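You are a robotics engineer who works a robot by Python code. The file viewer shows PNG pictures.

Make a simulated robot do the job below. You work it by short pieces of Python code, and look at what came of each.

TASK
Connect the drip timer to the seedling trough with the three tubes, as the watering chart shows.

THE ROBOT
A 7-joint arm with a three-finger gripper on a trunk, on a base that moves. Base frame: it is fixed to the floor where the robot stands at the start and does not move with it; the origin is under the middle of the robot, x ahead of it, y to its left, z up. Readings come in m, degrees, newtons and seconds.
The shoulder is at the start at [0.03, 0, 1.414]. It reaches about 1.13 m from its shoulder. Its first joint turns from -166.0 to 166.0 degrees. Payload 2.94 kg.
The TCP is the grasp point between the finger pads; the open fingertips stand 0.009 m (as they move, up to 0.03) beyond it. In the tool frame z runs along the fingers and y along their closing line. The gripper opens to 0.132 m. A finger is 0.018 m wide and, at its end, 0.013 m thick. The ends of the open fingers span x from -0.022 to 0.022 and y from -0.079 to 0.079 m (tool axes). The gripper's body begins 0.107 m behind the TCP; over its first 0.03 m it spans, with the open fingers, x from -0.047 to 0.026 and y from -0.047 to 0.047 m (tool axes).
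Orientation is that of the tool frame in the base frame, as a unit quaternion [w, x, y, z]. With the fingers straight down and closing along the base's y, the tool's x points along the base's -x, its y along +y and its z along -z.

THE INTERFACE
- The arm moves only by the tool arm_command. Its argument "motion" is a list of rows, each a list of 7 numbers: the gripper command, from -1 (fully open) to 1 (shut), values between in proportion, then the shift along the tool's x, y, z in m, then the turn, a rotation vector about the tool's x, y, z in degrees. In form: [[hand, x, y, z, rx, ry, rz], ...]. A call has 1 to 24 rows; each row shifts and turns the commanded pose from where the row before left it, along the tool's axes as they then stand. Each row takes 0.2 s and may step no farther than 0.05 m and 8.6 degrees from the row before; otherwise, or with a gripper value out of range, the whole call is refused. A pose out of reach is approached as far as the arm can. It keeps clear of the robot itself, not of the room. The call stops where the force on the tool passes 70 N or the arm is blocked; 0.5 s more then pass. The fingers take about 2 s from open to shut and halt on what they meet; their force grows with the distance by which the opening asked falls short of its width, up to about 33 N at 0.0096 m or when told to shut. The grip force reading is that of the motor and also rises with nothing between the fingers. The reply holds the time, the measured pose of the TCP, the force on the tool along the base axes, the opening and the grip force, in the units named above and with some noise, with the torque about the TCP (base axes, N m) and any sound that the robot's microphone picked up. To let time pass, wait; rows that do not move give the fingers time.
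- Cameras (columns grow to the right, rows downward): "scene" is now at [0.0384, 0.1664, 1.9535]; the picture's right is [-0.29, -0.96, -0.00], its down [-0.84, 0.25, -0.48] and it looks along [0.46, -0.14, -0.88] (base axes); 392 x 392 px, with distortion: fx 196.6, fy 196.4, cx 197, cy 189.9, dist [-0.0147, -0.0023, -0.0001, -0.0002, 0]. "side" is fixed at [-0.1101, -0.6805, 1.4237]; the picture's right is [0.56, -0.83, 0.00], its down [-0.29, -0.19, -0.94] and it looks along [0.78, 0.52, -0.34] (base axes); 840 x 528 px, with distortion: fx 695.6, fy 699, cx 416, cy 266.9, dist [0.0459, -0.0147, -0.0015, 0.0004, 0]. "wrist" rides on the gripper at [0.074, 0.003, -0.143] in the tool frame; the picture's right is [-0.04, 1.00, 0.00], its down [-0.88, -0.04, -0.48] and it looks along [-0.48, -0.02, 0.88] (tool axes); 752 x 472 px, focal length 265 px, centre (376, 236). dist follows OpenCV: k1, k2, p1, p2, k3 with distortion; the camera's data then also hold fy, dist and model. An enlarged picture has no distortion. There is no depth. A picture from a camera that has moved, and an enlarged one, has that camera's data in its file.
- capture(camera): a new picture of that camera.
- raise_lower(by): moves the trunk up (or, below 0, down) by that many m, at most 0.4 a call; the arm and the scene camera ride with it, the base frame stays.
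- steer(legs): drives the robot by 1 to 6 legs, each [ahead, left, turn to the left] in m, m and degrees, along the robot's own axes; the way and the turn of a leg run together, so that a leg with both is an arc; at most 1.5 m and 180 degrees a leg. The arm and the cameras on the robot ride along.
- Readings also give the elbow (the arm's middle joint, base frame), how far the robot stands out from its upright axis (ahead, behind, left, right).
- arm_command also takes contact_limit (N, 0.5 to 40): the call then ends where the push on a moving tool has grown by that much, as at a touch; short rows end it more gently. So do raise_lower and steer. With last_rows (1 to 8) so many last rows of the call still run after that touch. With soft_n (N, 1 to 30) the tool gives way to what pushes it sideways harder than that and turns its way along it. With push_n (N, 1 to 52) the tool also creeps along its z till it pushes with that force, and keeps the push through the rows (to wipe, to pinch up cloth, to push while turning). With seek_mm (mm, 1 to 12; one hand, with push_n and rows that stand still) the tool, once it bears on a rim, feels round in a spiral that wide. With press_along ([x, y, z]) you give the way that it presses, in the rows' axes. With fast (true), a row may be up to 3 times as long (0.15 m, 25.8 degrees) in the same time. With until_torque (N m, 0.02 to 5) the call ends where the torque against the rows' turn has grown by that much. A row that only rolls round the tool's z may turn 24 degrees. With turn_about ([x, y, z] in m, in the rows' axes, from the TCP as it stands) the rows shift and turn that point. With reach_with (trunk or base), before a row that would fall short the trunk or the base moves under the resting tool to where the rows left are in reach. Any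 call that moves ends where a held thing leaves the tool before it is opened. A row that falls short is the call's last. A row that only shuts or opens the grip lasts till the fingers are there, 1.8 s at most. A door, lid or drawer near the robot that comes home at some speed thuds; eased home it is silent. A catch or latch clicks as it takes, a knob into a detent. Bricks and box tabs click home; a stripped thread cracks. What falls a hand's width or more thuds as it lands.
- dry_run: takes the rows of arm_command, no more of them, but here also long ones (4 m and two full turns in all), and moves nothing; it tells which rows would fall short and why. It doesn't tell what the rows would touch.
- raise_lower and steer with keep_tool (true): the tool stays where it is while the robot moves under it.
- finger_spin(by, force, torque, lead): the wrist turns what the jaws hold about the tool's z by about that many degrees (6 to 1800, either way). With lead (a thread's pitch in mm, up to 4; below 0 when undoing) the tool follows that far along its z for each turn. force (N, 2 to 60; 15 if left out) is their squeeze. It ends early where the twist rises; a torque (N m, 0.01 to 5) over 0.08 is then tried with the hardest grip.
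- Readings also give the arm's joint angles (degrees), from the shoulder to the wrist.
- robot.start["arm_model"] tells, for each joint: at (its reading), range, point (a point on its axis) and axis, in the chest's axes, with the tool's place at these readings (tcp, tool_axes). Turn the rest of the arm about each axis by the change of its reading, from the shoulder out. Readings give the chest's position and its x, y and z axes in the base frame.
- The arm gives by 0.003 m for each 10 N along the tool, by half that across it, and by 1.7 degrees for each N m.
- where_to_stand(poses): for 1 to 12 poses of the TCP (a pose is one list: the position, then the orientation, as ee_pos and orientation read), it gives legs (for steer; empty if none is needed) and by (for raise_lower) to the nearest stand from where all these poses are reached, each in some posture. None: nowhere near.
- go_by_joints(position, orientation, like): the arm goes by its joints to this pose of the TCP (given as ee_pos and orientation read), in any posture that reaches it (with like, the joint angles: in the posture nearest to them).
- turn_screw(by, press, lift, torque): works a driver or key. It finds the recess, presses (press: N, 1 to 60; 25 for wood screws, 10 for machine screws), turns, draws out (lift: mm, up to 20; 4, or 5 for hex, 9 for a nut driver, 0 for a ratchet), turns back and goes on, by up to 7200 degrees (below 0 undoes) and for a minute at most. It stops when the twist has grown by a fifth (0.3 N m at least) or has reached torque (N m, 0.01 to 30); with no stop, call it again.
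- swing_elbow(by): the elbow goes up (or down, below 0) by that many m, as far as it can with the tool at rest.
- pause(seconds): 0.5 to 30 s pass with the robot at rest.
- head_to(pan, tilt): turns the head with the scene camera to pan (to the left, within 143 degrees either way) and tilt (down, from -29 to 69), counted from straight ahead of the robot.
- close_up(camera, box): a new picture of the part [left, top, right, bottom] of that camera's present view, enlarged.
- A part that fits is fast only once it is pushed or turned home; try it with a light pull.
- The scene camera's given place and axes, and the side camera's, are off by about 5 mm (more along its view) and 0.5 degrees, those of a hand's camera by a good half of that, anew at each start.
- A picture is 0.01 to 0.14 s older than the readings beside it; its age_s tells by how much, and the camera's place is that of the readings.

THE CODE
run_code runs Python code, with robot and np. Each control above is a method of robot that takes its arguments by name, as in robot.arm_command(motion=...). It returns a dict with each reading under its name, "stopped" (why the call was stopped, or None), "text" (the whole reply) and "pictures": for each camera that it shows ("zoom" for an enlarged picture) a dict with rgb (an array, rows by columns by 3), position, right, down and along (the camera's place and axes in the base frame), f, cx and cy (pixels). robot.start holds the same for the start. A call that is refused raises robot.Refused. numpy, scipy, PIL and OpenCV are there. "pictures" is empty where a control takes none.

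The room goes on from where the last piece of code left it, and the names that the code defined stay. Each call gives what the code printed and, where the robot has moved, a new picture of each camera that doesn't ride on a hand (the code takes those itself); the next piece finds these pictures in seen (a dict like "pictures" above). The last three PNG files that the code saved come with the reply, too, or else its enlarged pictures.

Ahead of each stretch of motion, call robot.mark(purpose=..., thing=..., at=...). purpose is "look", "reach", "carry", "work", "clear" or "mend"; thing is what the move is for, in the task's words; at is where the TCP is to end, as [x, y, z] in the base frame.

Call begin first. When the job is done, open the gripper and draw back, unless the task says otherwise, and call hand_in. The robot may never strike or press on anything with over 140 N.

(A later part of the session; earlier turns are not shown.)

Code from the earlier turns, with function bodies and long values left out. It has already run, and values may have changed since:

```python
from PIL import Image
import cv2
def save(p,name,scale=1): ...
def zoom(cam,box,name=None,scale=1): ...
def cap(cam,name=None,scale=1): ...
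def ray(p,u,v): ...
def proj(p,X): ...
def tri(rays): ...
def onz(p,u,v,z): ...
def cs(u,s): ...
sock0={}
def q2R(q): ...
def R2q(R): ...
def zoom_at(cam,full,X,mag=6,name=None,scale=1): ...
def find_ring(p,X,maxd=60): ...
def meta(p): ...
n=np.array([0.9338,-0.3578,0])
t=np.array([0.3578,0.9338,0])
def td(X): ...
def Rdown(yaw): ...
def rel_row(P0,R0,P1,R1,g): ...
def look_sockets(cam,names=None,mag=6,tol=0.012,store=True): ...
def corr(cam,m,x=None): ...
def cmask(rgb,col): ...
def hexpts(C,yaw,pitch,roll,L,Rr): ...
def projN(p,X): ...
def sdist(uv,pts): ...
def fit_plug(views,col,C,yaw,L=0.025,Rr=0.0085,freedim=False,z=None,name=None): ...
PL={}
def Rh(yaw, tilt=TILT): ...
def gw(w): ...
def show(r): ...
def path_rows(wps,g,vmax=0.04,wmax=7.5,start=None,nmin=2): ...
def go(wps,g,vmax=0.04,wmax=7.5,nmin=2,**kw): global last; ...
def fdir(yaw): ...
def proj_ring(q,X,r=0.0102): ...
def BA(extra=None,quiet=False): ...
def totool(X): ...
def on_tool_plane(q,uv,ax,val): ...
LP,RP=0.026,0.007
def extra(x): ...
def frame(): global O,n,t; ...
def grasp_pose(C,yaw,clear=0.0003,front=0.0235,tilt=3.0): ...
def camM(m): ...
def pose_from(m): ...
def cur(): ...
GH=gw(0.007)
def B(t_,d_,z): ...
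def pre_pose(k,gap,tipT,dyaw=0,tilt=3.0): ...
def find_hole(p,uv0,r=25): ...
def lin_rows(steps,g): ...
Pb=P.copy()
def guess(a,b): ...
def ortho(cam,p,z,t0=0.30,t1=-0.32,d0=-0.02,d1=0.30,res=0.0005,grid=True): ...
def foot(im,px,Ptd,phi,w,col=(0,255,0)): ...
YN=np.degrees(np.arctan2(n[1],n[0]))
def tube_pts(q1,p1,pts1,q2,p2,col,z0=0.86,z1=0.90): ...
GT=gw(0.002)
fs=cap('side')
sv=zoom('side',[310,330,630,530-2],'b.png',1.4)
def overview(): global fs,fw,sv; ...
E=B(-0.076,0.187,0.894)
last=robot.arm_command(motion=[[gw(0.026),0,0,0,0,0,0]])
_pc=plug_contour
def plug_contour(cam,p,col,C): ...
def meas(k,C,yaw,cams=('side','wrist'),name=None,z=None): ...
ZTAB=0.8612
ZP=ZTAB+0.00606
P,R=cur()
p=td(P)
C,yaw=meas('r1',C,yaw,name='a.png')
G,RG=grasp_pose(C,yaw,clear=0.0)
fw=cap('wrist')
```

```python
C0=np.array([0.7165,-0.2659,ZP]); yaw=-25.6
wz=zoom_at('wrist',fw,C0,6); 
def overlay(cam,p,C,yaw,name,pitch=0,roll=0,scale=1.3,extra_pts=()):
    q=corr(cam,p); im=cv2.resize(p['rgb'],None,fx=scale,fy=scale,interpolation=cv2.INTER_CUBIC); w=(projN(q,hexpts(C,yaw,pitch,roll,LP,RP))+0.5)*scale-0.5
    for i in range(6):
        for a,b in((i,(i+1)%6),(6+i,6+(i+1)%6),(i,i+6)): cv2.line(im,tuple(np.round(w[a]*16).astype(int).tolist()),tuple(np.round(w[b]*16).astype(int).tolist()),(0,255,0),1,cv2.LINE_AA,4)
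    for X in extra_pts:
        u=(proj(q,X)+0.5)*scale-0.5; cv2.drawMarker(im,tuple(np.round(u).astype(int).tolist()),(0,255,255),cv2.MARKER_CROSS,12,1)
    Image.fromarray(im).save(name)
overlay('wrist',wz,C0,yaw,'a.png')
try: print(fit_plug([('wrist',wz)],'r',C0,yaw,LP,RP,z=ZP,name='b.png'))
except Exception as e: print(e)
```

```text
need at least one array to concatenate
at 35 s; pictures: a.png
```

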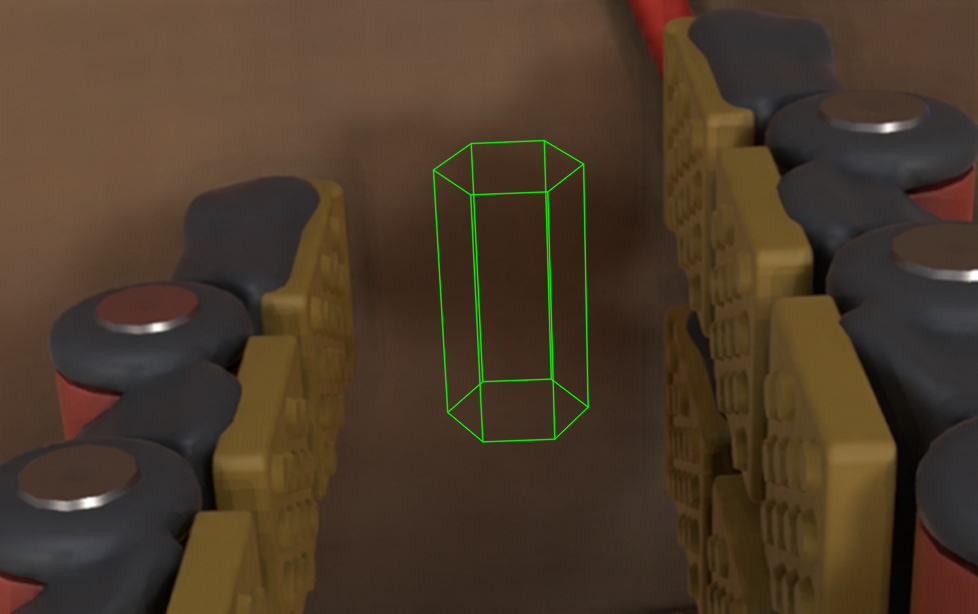

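```python
save(fw,'a.png',1.4)
fs=cap('side'); sv=zoom('side',[420,345,540,420],'b.png',1.3)
cv2_=zoom('scene',[205,130,270,195],'c.png',2.4)
```

```text
at 35 s; pictures: a.png, b.png, c.png
```

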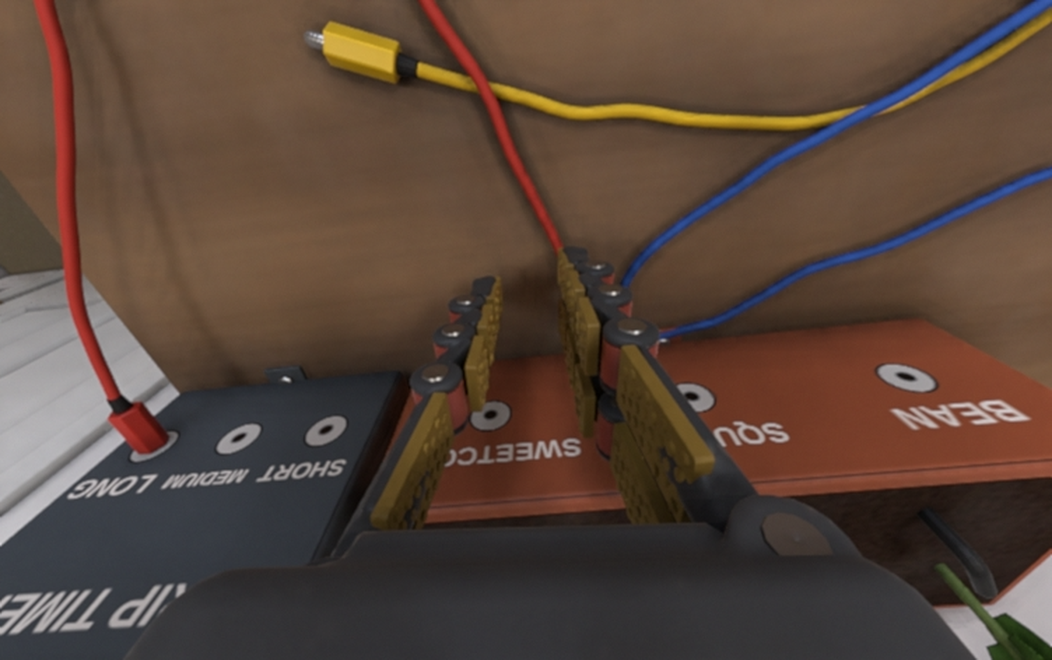

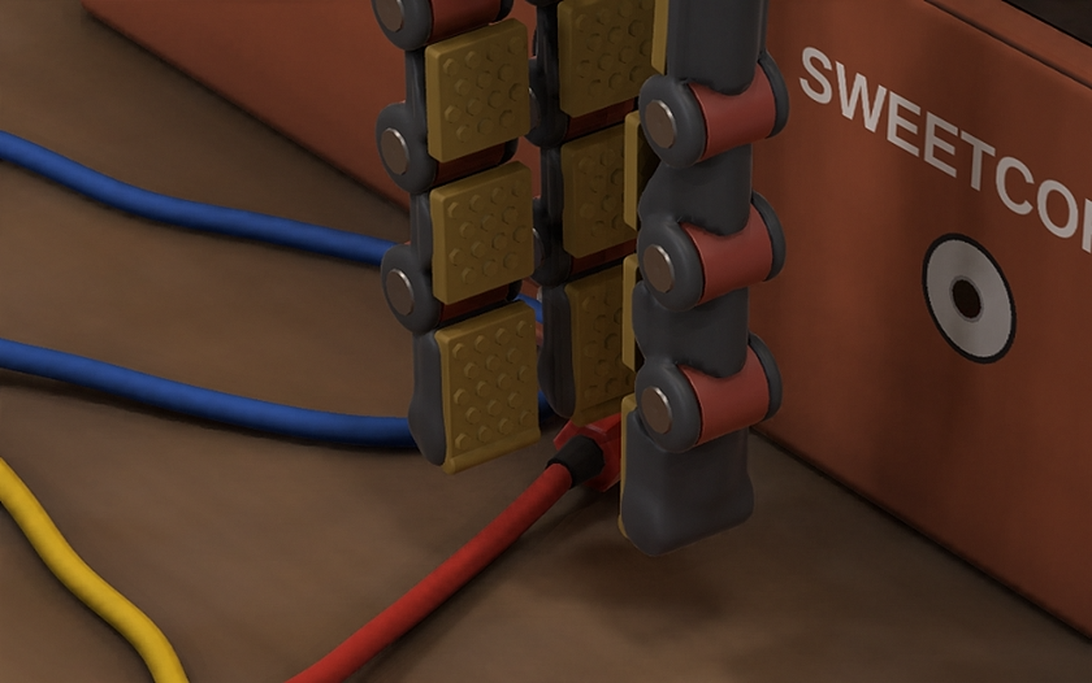

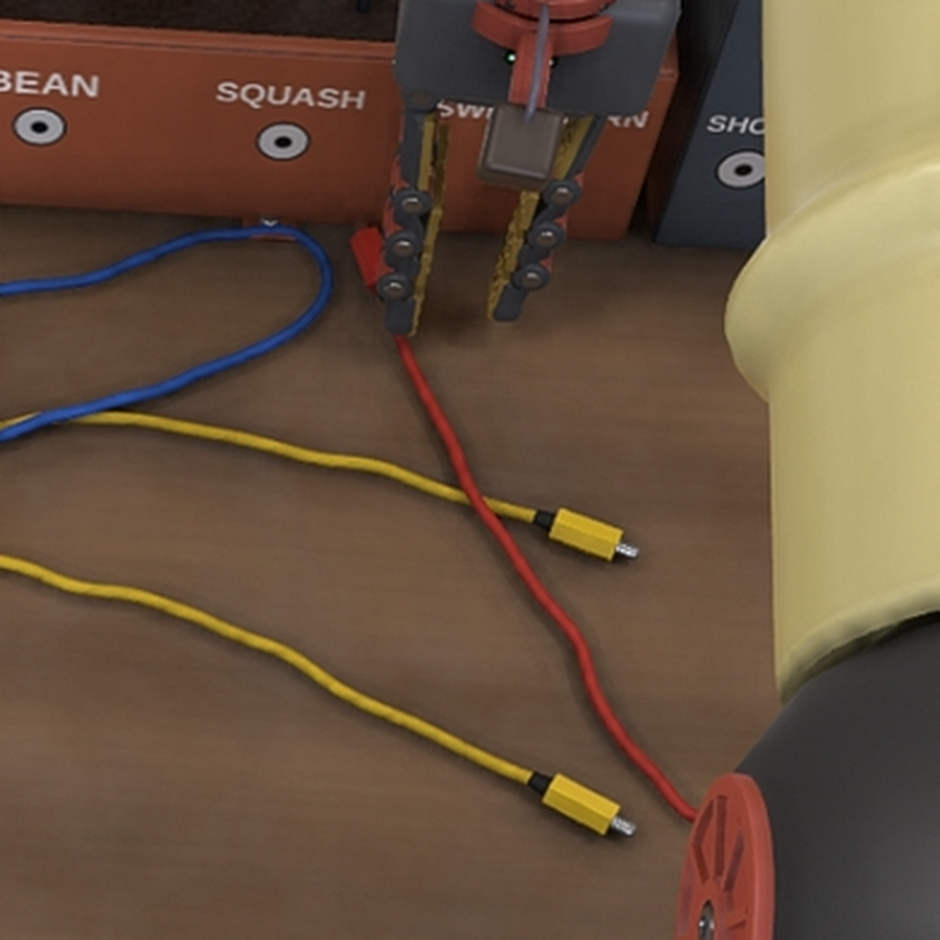

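```python
qs=corr('side',sv);qc=corr('scene',cv2_)
a=onz(qs,*cs((564,467),1.3),ZP); b=onz(qs,*cs((440,565),1.3),ZP-0.0003); print('relief end',td(a),'tube',td(b))
for u in ((366,236),(402,342),(430,400)): print('scene',td(onz(qc,*cs(u,2.4),ZP)))
u=(a-b)/np.linalg.norm(a-b); yaw=np.degrees(np.arctan2(u[1],u[0])); print(yaw-YN)
C=a+fdir(yaw)*(0.0075+0.013); C[2]=ZP; print(td(C))
overlay('side',sv,C,yaw,'a.png'); overlay('scene',cv2_,C,yaw,'b.png',scale=2.4)
print('blue right edge',td(onz(qc,*cs((333,275),2.4),ZTAB+0.0025)))
```

```text
relief end [-0.0477  0.0404  0.8673] tube [-0.0595  0.0769  0.867 ]
scene [-0.0401  0.0097  0.8673]
scene [-0.0549  0.0652  0.8673]
scene [-0.0661  0.0943  0.8673]
17.83766762417604
[-0.0414  0.0208  0.8673]
blue right edge [-0.0269  0.0289  0.8637]
at 35 s; pictures: a.png, b.png
```

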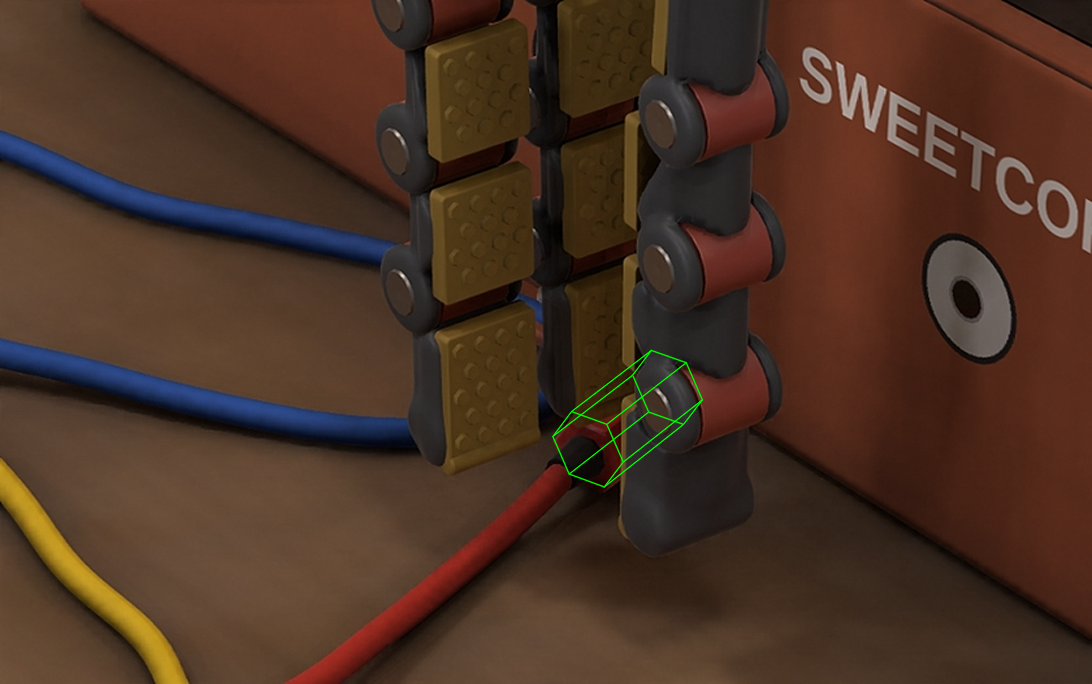

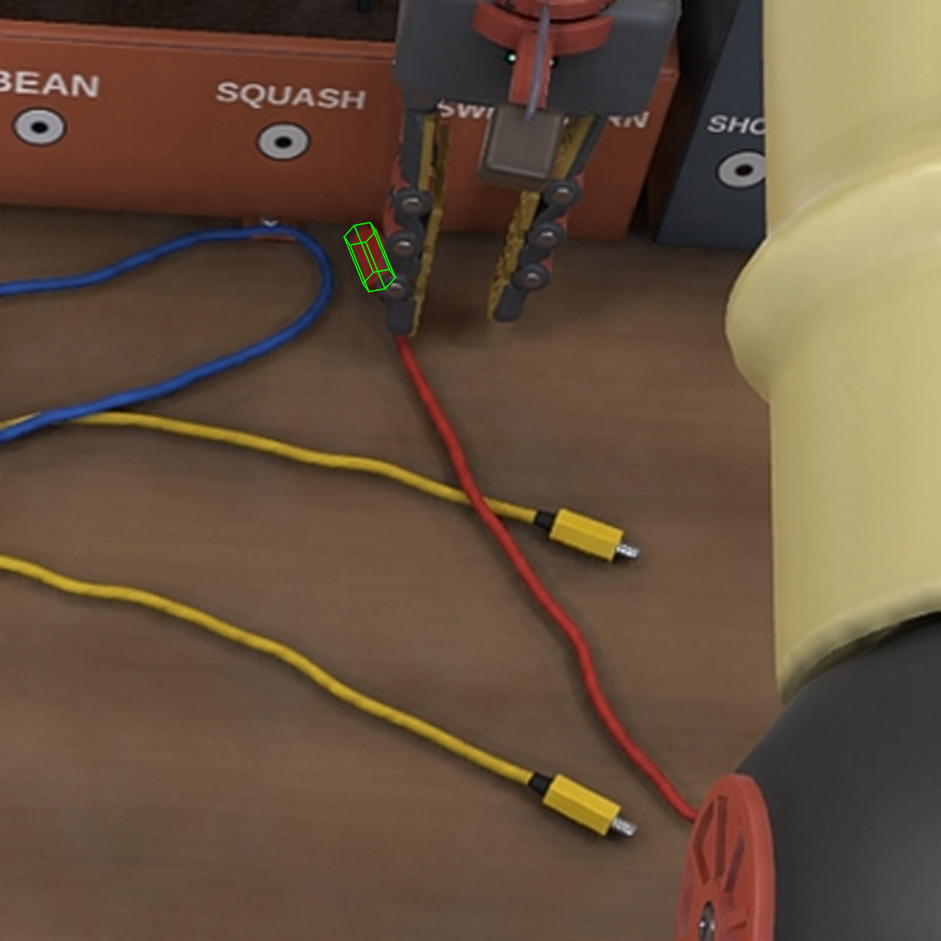

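```python
C=B(-0.042,0.0222,ZP); yaw=YN+17
G,RG=grasp_pose(C,yaw,clear=0.0); print(td(G))
robot.mark(purpose='reach',thing='red tube',at=(G-t*0.012).tolist())
go([(G+[0,0,0.017]-n*0.002,RG)],gw(0.028),vmax=0.015,nmin=3)
C,yaw=meas('r1',C,yaw,cams=('wrist',),z=ZP,name='a.png'); G,RG=grasp_pose(C,yaw,clear=0.0); print(td(G),td(cur()[0]))
fw=cap('wrist');wz=zoom_at('wrist',fw,C,4,'b.png',1.2)
```

```text
[-0.0454  0.0335  0.8913]
rows 4 err mm [-1.4  1.3  0.2] deg [0.19 0.26 0.18]
{'clock': 36.7, 'ee_pos': [0.731, -0.2416, 0.9084], 'orientation': [0.024, 0.034, 0.999, 0.0], 'wrist_force': [-0.7, 0.3, -0.1], 'wrist_torque': [-0.01, -0.03, -0.03], 'opening': 0.0281, 'grip_force': 0.1, 'joint angles': [19.5, 46.0, 24.7, 60.9, 1.3, 45.4, -16.5], 'stopped': None}
joints allow a turn about the tool's z of: [180.0, -150.0]
r1 [ 0.7443 -0.2445  0.8673] [-0.0429  0.0241  0.8673] yaw -4.2 rel 16.9 res 0.1
[-0.0464  0.0354  0.8913] [-0.0448  0.0373  0.9086]
at 37 s; pictures: scene, side, a.png, b.png
```

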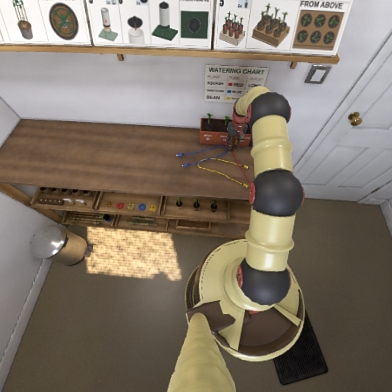

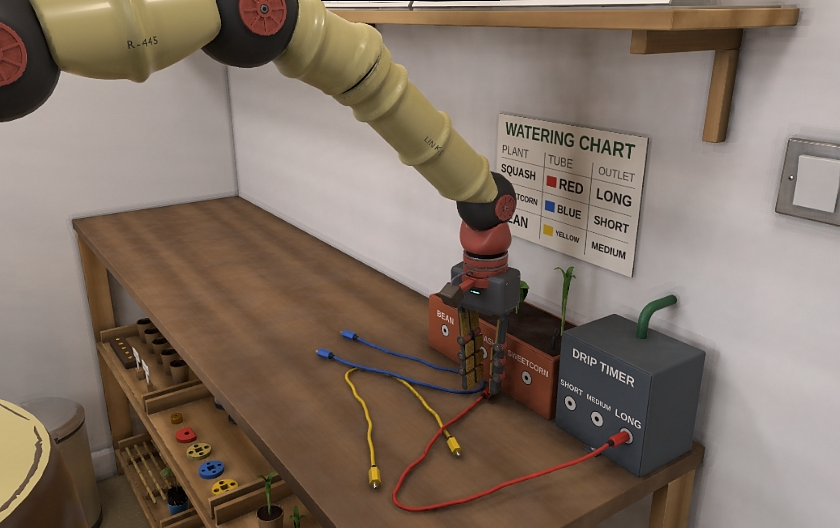

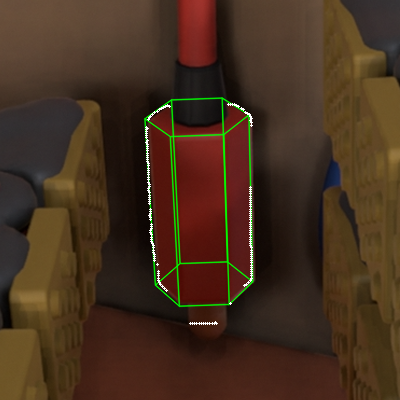

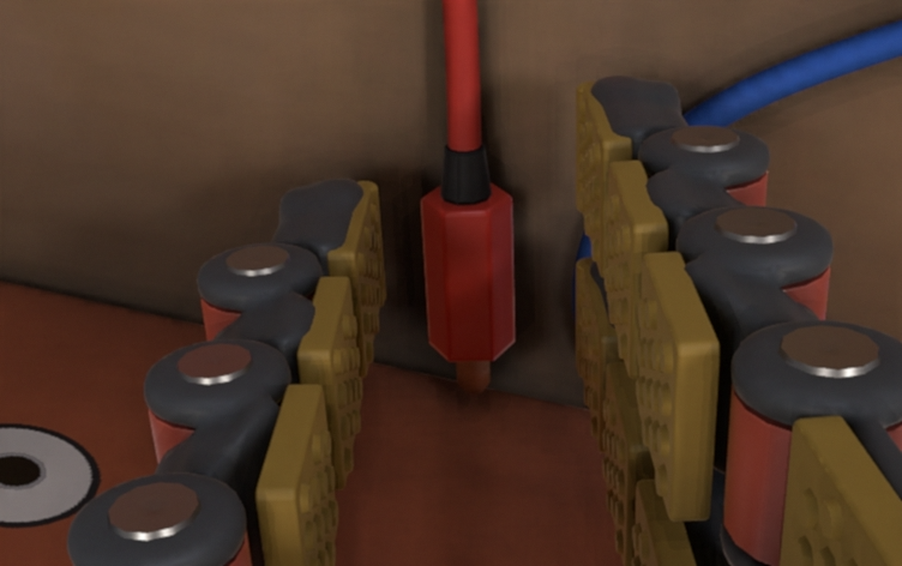

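```python
g=td(G); Gf=B(g[0]-0.015,0.034,0.8908)
robot.mark(purpose='reach',thing='red tube',at=Gf.tolist())
go([(B(g[0]-0.004,0.0352,0.8965),RG),(B(g[0]-0.0135,0.0342,0.8955),RG),(Gf,RG)],gw(0.028),vmax=0.007)
P,R=cur(); print(td(P))
fw=cap('wrist');wz=zoom_at('wrist',fw,P+R@[-0.011,0,0.025],5,'b.png',1.2)
Cq=P+R@[-0.011,0.007,0.025]; Cq[2]=ZP
r_=fit_plug([('wrist',wz)],'r',Cq,yaw,LP,RP,z=ZP,name='a.png');print(td(r_[0]),r_[1]-YN,totool(r_[0]))
```

```text
rows 5 err mm [-0.4 -1.  -0.3] deg [ 0.22 -0.19 -0.34]
{'clock': 38.1, 'ee_pos': [0.728, -0.2589, 0.8906], 'orientation': [0.028, 0.038, 0.999, 0.0], 'wrist_force': [-1.2, 0.4, 2.0], 'wrist_torque': [0.07, 0.12, 0.03], 'opening': 0.0281, 'grip_force': 0.4, 'joint angles': [20.9, 47.7, 24.9, 59.9, 1.6, 44.1, -17.6], 'stopped': None}
joints allow a turn about the tool's z of: [180.0, -150.0]
[-0.0624  0.034   0.8905]
[-0.0515  0.0218  0.8673] 18.308927171284676 [-0.0135  0.0069  0.024 ]
at 38 s; pictures: scene, side, b.png, a.png
```

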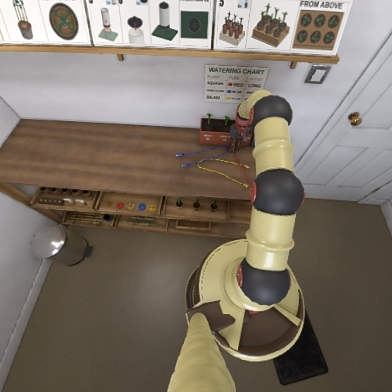

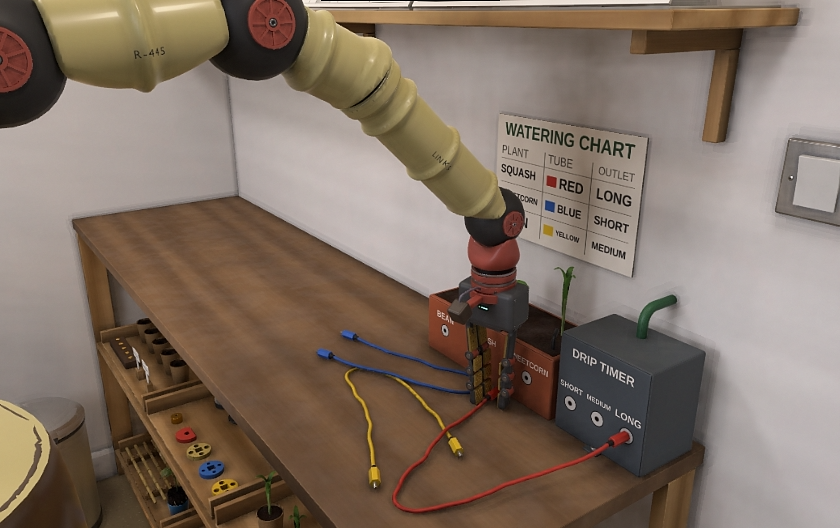

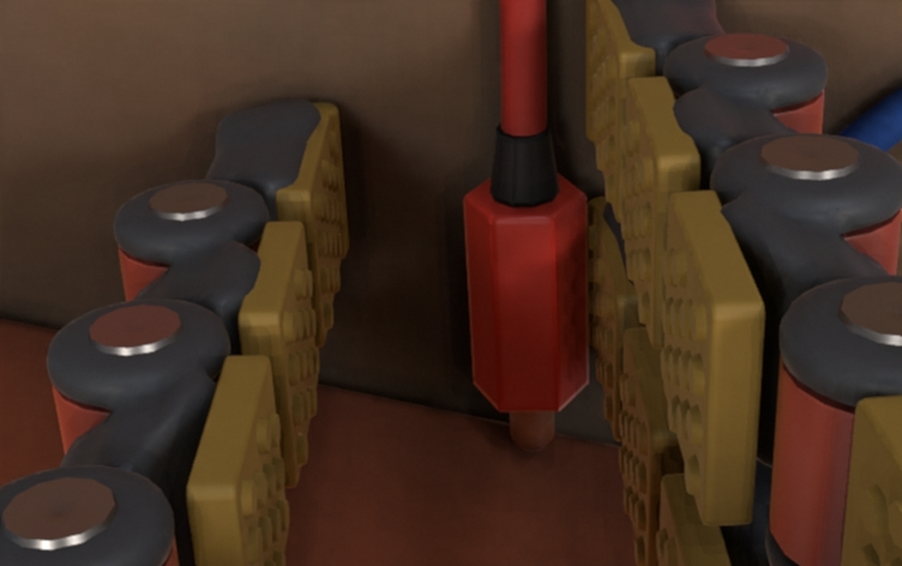

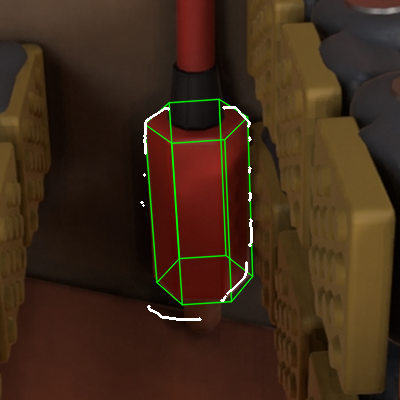

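```python
last=robot.arm_command(motion=[[GH,0,0,0,0,0,0]]);show(last)
def inhand(name='b.png'):
    global fw,wz
    P,R=cur(); fw=cap('wrist'); wz=zoom('wrist',[312,160,437,239],name,1.2); return P,R
P,R=inhand(); print(td(P))
qw=corr('wrist',wz)
print('ref tip px',(proj(qw,P+R@[-0.0335,-0.0005,0.026])+0.5)*1.2)
overlay('wrist',wz,P+R@[-0.0109,-0.0003,0.0248],yaw,'a.png',scale=1.2)
```

```text
{'clock': 39.4, 'ee_pos': [0.7283, -0.2591, 0.8898], 'orientation': [0.027, 0.039, 0.999, -0.001], 'wrist_force': [0.2, 0.0, -0.4], 'wrist_torque': [-0.01, -0.03, 0.04], 'opening': 0.0136, 'grip_force': 18.8, 'joint angles': [20.8, 47.7, 25.0, 60.0, 1.3, 43.8, -17.3], 'stopped': None}
mean force: [-0.42, 0.59, 0.98]
joints allow a turn about the tool's z of: [180.0, -150.0]
[-0.0629  0.0342  0.8894]
ref tip px [490.7141 667.7909]
at 39 s; pictures: scene, side, b.png, a.png
```

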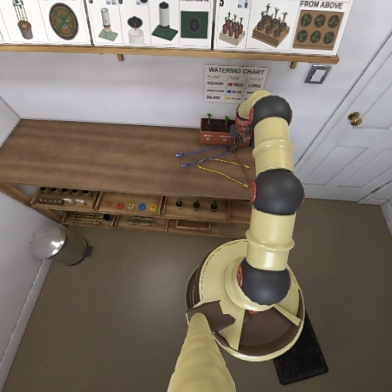

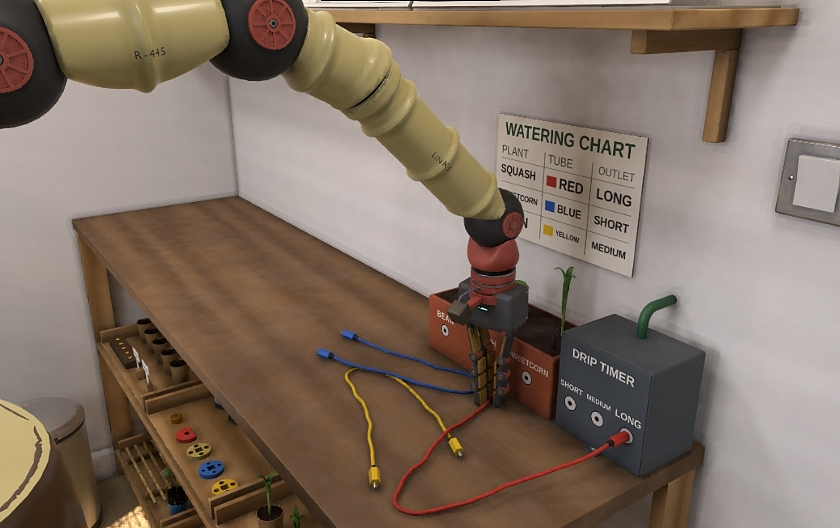

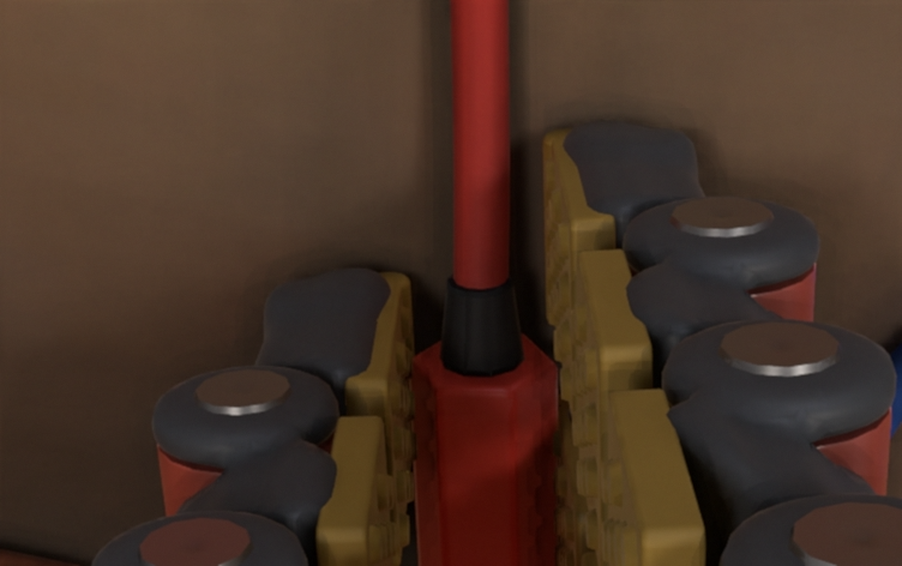

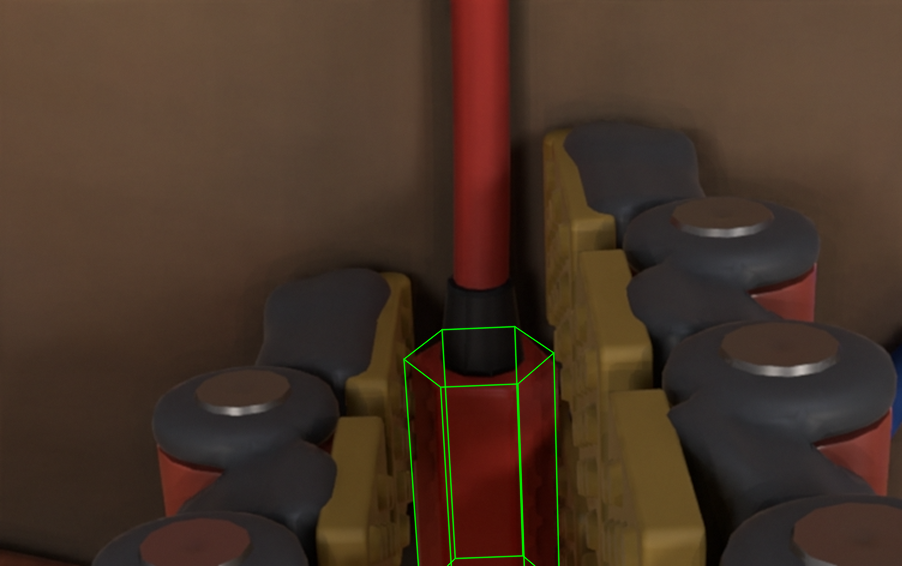

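```python
def inhand(name='b.png'):
    global fw,wz
    P,R=cur(); fw=cap('wrist'); wz=zoom('wrist',[314,194,439,273],name,1.2); return P,R
P,R=inhand(); qw=corr('wrist',wz)
print('ref tip px',(proj(qw,P+R@[-0.0335,-0.0005,0.026])+0.5)*1.2)
fs=cap('side'); sz=zoom_at('side',fs,P+R@[-0.02,0,0.024],8,'c.png',1.2)
```

```text
ref tip px [476.3141 423.9509]
at 39 s; pictures: b.png, c.png
```

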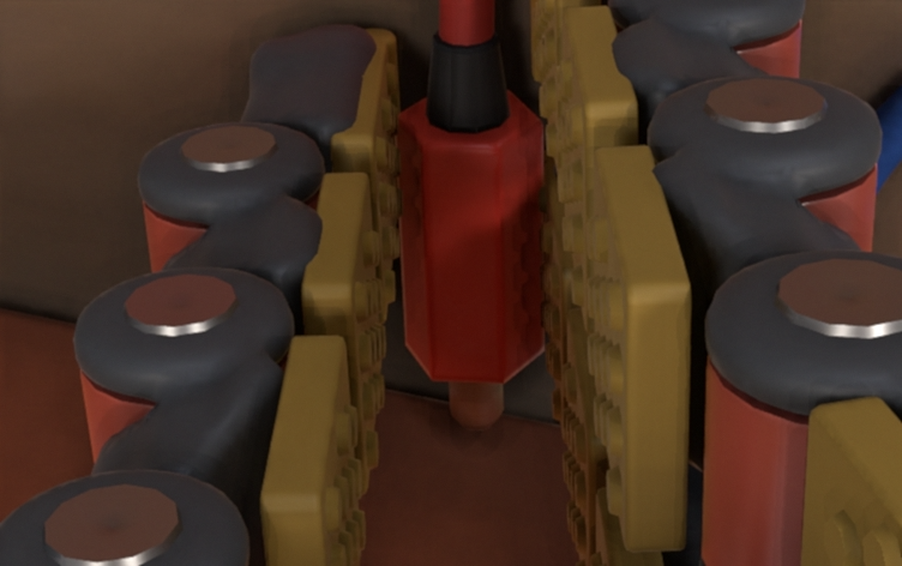

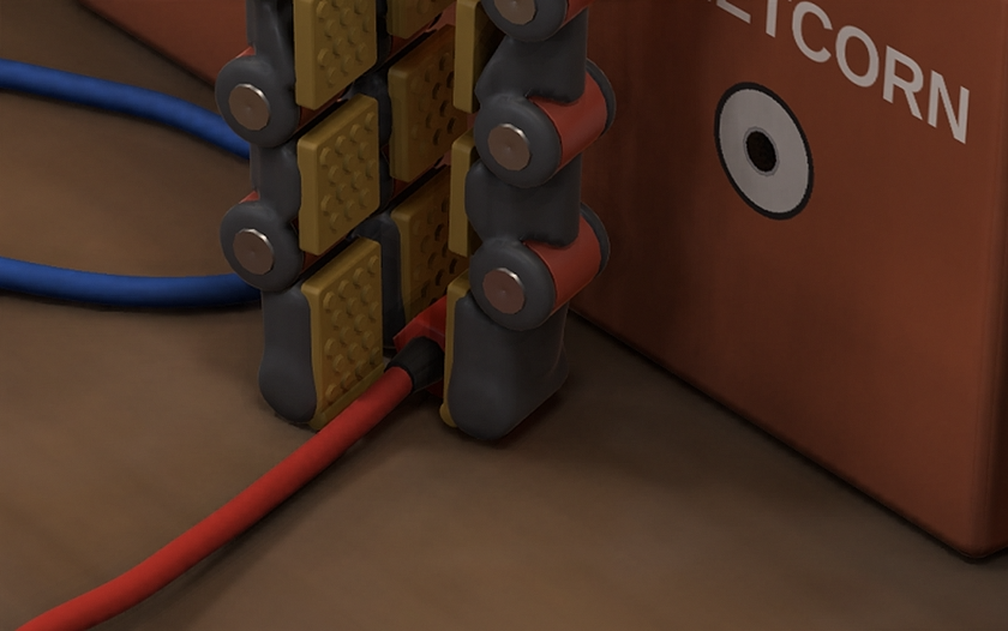

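```python
tipT=totool(onz(qw,*cs((476,429),1.2),ZP)); print(tipT)
Pp,Rp=pre_pose('squash',0.009,tipT); p=td(cur()[0]); print(p,td(Pp))
robot.mark(purpose='carry',thing='red tube',at=(Pp+n*0.019).tolist())
go([(B(p[0]+0.004,p[1]+0.010,0.906),Rh(YN+14,3)),(B(-0.02,0.047,0.929),Rh(YN+4,3)),(Pp,Rp)],GH,vmax=0.018,wmax=6)
def at_socket(k):
    global sz,fs
    look_sockets('wrist'); P,R=inhand('b.png'); fs=cap('side'); sz=zoom_at('side',fs,sock0[k]-n*0.012,9,'c.png',1.2)
    qw=corr('wrist',wz); qs=corr('side',sz)
    print('pred hole px',(proj(qw,sock0[k])+0.5)*1.2,'pred tip px',(proj(qw,P+R@tipT)+0.5)*1.2,'side hole',(proj(qs,sock0[k])+0.5)*1.2,'side tip',(proj(qs,P+R@tipT)+0.5)*1.2)
    print('tip - socket (t,d,z) mm',np.round((td(P+R@tipT)-td(sock0[k]))*1000,1))
at_socket('squash')
```

```text
[-0.0329 -0.0005  0.024 ]
[-0.0629  0.0342  0.8894] [0.0005 0.0431 0.9327]
rows 6 err mm [-0.2  1.6  2. ] deg [ 0.17 -0.28  0.04]
{'clock': 41.1, 'ee_pos': [0.7433, -0.195, 0.9334], 'orientation': [0.028, 0.182, 0.983, -0.004], 'wrist_force': [0.2, -1.1, 0.2], 'wrist_torque': [-0.02, 0.04, 0.05], 'opening': 0.0136, 'grip_force': 19.4, 'joint angles': [15.4, 43.1, 24.8, 62.8, 0.0, 45.7, 5.6], 'stopped': None}
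joints allow a turn about the tool's z of: [160.0, -170.0]
wrist bean (array([ 4.9, -1. ]), np.float64(0.0225), np.float64(0.003))
wrist squash (array([ 2., -1.]), np.float64(0.0199), np.float64(0.004))
wrist corn (array([-0.3, -1.2]), np.float64(0.0224), np.float64(0.003))
wrist short (array([-3. , -1.6]), np.float64(0.0267), np.float64(0.003))
wrist medium (array([-4.8, -2. ]), np.float64(0.0296), np.float64(0.003))
wrist long None
pred hole px [465.0378 492.9875] pred tip px [476.5 429.5] side hole [556.3757 282.6072] side tip [500.3608 283.3448]
tip - socket (t,d,z) mm [1.5 9.7 2.1]
at 41 s; pictures: scene, side, b.png, c.png
```

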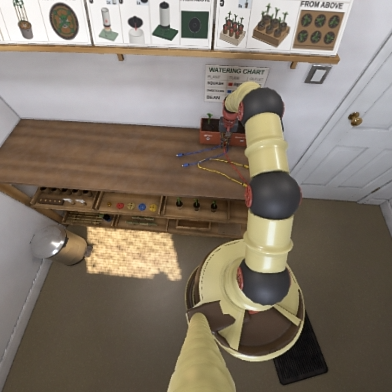

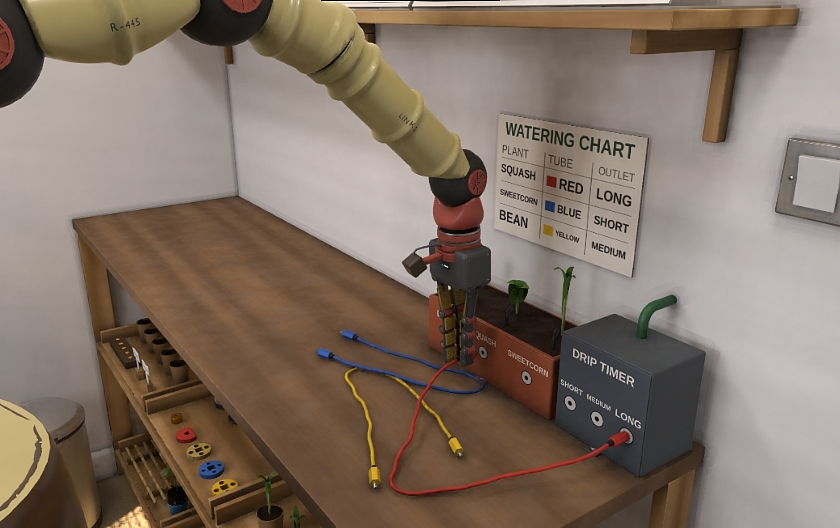

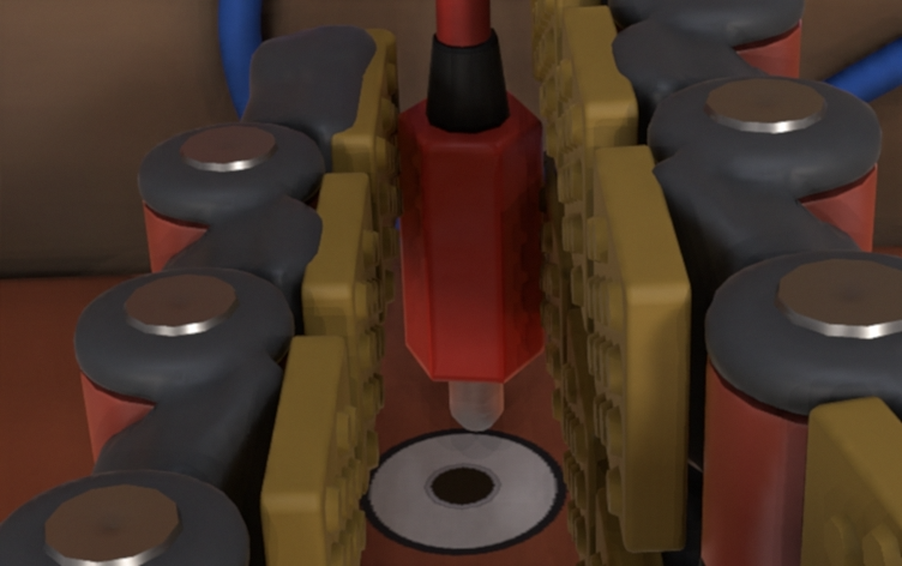

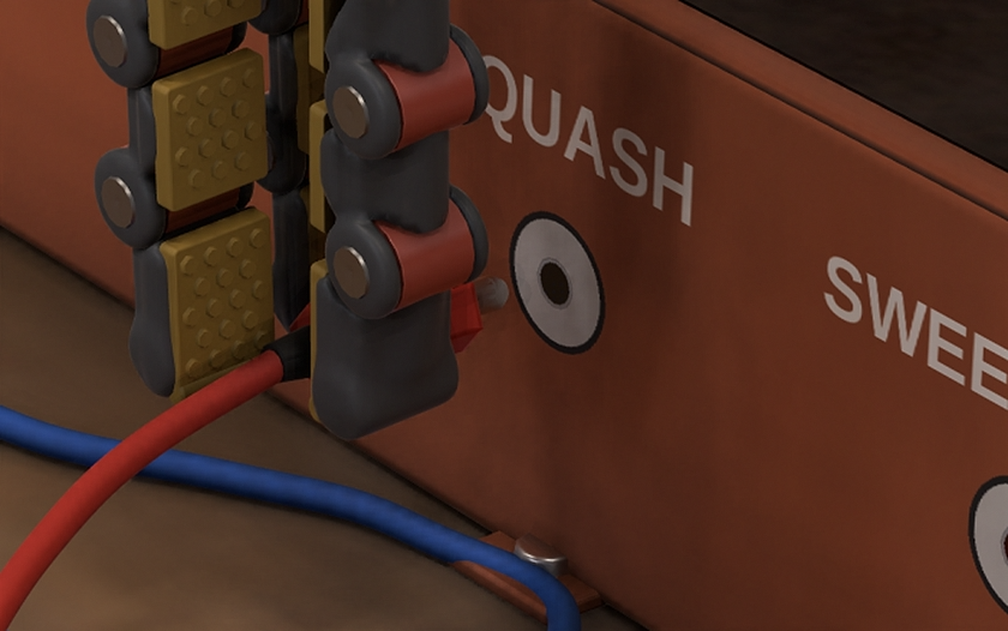

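```python
def rel_off(ballw,holew,balls,holes):
    qw=corr('wrist',wz); qs=corr('side',sz)
    hw=find_hole(wz,cs(holew,1.2))[0]; hs=find_hole(sz,cs(holes,1.2),r=16)[0]
    Xh,e1=tri([ray(qw,*hw),ray(qs,*hs)]); Xb,e2=tri([ray(qw,*cs(ballw,1.2)),ray(qs,*cs(balls,1.2))])
    off=td(Xb)-td(Xh); off[1]-=0.0027
    print('hole',td(Xh),np.round(e1,4),'ball',np.round(e2,4),'tip - hole mm',np.round(off*1000,1),'tip in tool',totool(Xb+n*0.0027)); return off
off=rel_off((476.5,403.5),(463,486),(493,293),(554,282))
```

```text
hole [-0.0003  0.0007  0.9104] [0.0002 0.0002] ball [0.0004 0.0004] tip - hole mm [1.8 8.  0.6] tip in tool [-0.0339 -0.0005  0.0255]
at 41 s; pictures: none, as the robot has not moved
```

```python
def insert(k,dt,dz,gap,extra_push=0.008,thing='tube'):
    global last,Pb
    P,R=cur(); Pb=P.copy(); tot=gap+0.0096+extra_push
    robot.mark(purpose='work',thing=thing,at=(P+n*(gap+0.0096)+t*dt+[0,0,dz]).tolist())
    a=max(gap-0.004,0.001); m=int(np.ceil((tot-a)/0.004))
    last=robot.arm_command(motion=lin_rows([t*dt+n*a+[0,0,dz]]+[n*(tot-a)/m]*m,GH),contact_limit=21);show(last)
    P,R=inhand('b.png');print('moved t,d,z mm',np.round((td(P)-td(Pb))*1000,1),'force n',round(np.array(last['wrist_force'])@n,1))
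insert('squash',-0.0015,-0.0008,0.0085,thing='red tube')
```

```text
{'clock': 42.8, 'ee_pos': [0.7595, -0.204, 0.9319], 'orientation': [0.018, 0.182, 0.983, -0.002], 'wrist_force': [-15.2, 7.5, 4.7], 'wrist_torque': [0.17, 0.3, 0.09], 'opening': 0.0136, 'grip_force': 19.1, 'joint angles': [15.7, 48.0, 22.0, 57.4, 0.0, 50.2, 5.2], 'stopped': None}
joints allow a turn about the tool's z of: [160.0, -170.0]
heard: snap
moved t,d,z mm [ -0.7 -19.6  -0.3] force n -16.9
at 43 s; pictures: scene, side, b.png
```

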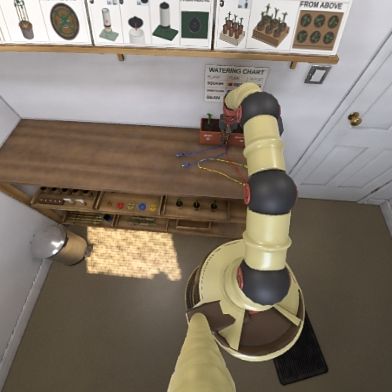

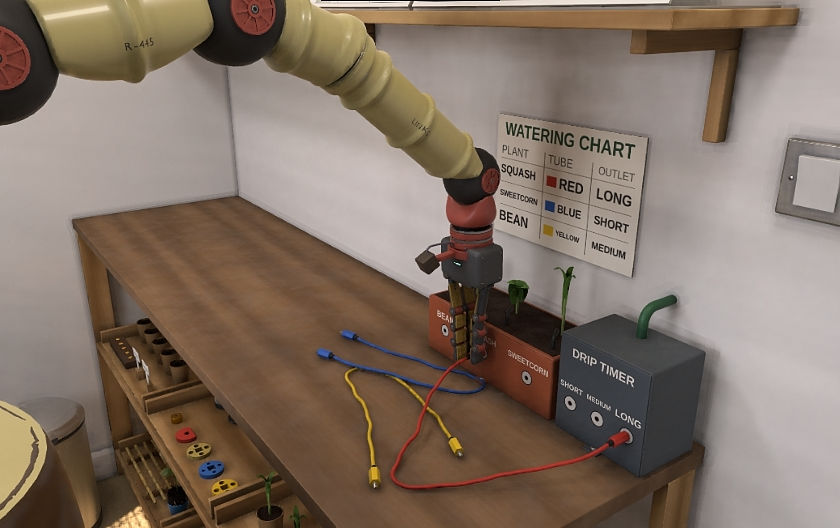

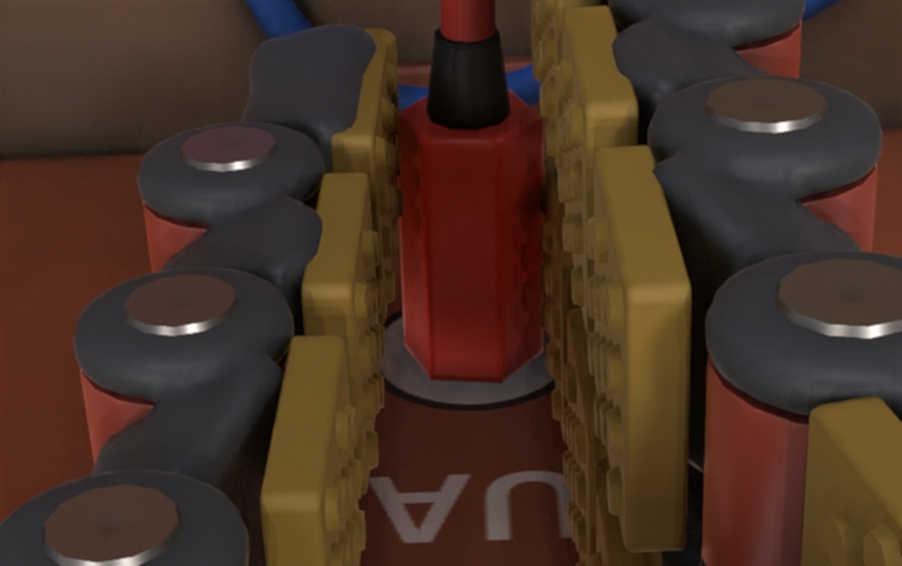

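```python
def pull_release(thing,back=0.0095,w=0.026):
    global last
    P0,_=cur()
    last=robot.arm_command(motion=lin_rows([-n*back/3]*3,GH))
    P,R=inhand('b.png');print('pull: moved mm',np.round((td(P)-td(P0))*1000,1),'force n',round(np.array(last['wrist_force'])@n,1),last['wrist_force'],last['text'].split('\n')[-1])
    if (td(P)-td(P0))[1]>0.003: print('CAME OUT?'); return False
    robot.mark(purpose='clear',thing=thing,at=(P+[0,0,0.025]-n*0.008).tolist())
    last=robot.arm_command(motion=[[gw(w),0,0,0,0,0,0]]);show(last); return True
pull_release('red tube')
fs=cap('side'); sv=zoom('side',[300,320,630,527],'a.png',1.4)
im,px=ortho('side',sv,ZTAB+0.004,d1=0.34); Image.fromarray(im).save('c.png')
```

```text
pull: moved mm [-0.2  1.1 -1.4] force n -1.0 [0.0, 2.8, 1.4] head pan, tilt: [-16.7, 61.1]
{'clock': 44.6, 'ee_pos': [0.7575, -0.2033, 0.9326], 'orientation': [0.026, 0.185, 0.982, -0.006], 'wrist_force': [0.2, 0.3, 0.1], 'wrist_torque': [0.0, 0.0, -0.04], 'opening': 0.0268, 'grip_force': 0.0, 'joint angles': [15.6, 46.2, 23.0, 59.3, -0.6, 48.2, 6.2], 'stopped': None}
mean force: [0.28, 0.74, 0.24]
joints allow a turn about the tool's z of: [160.0, -170.0]
at 45 s; pictures: scene, side, b.png, a.png, c.png
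```

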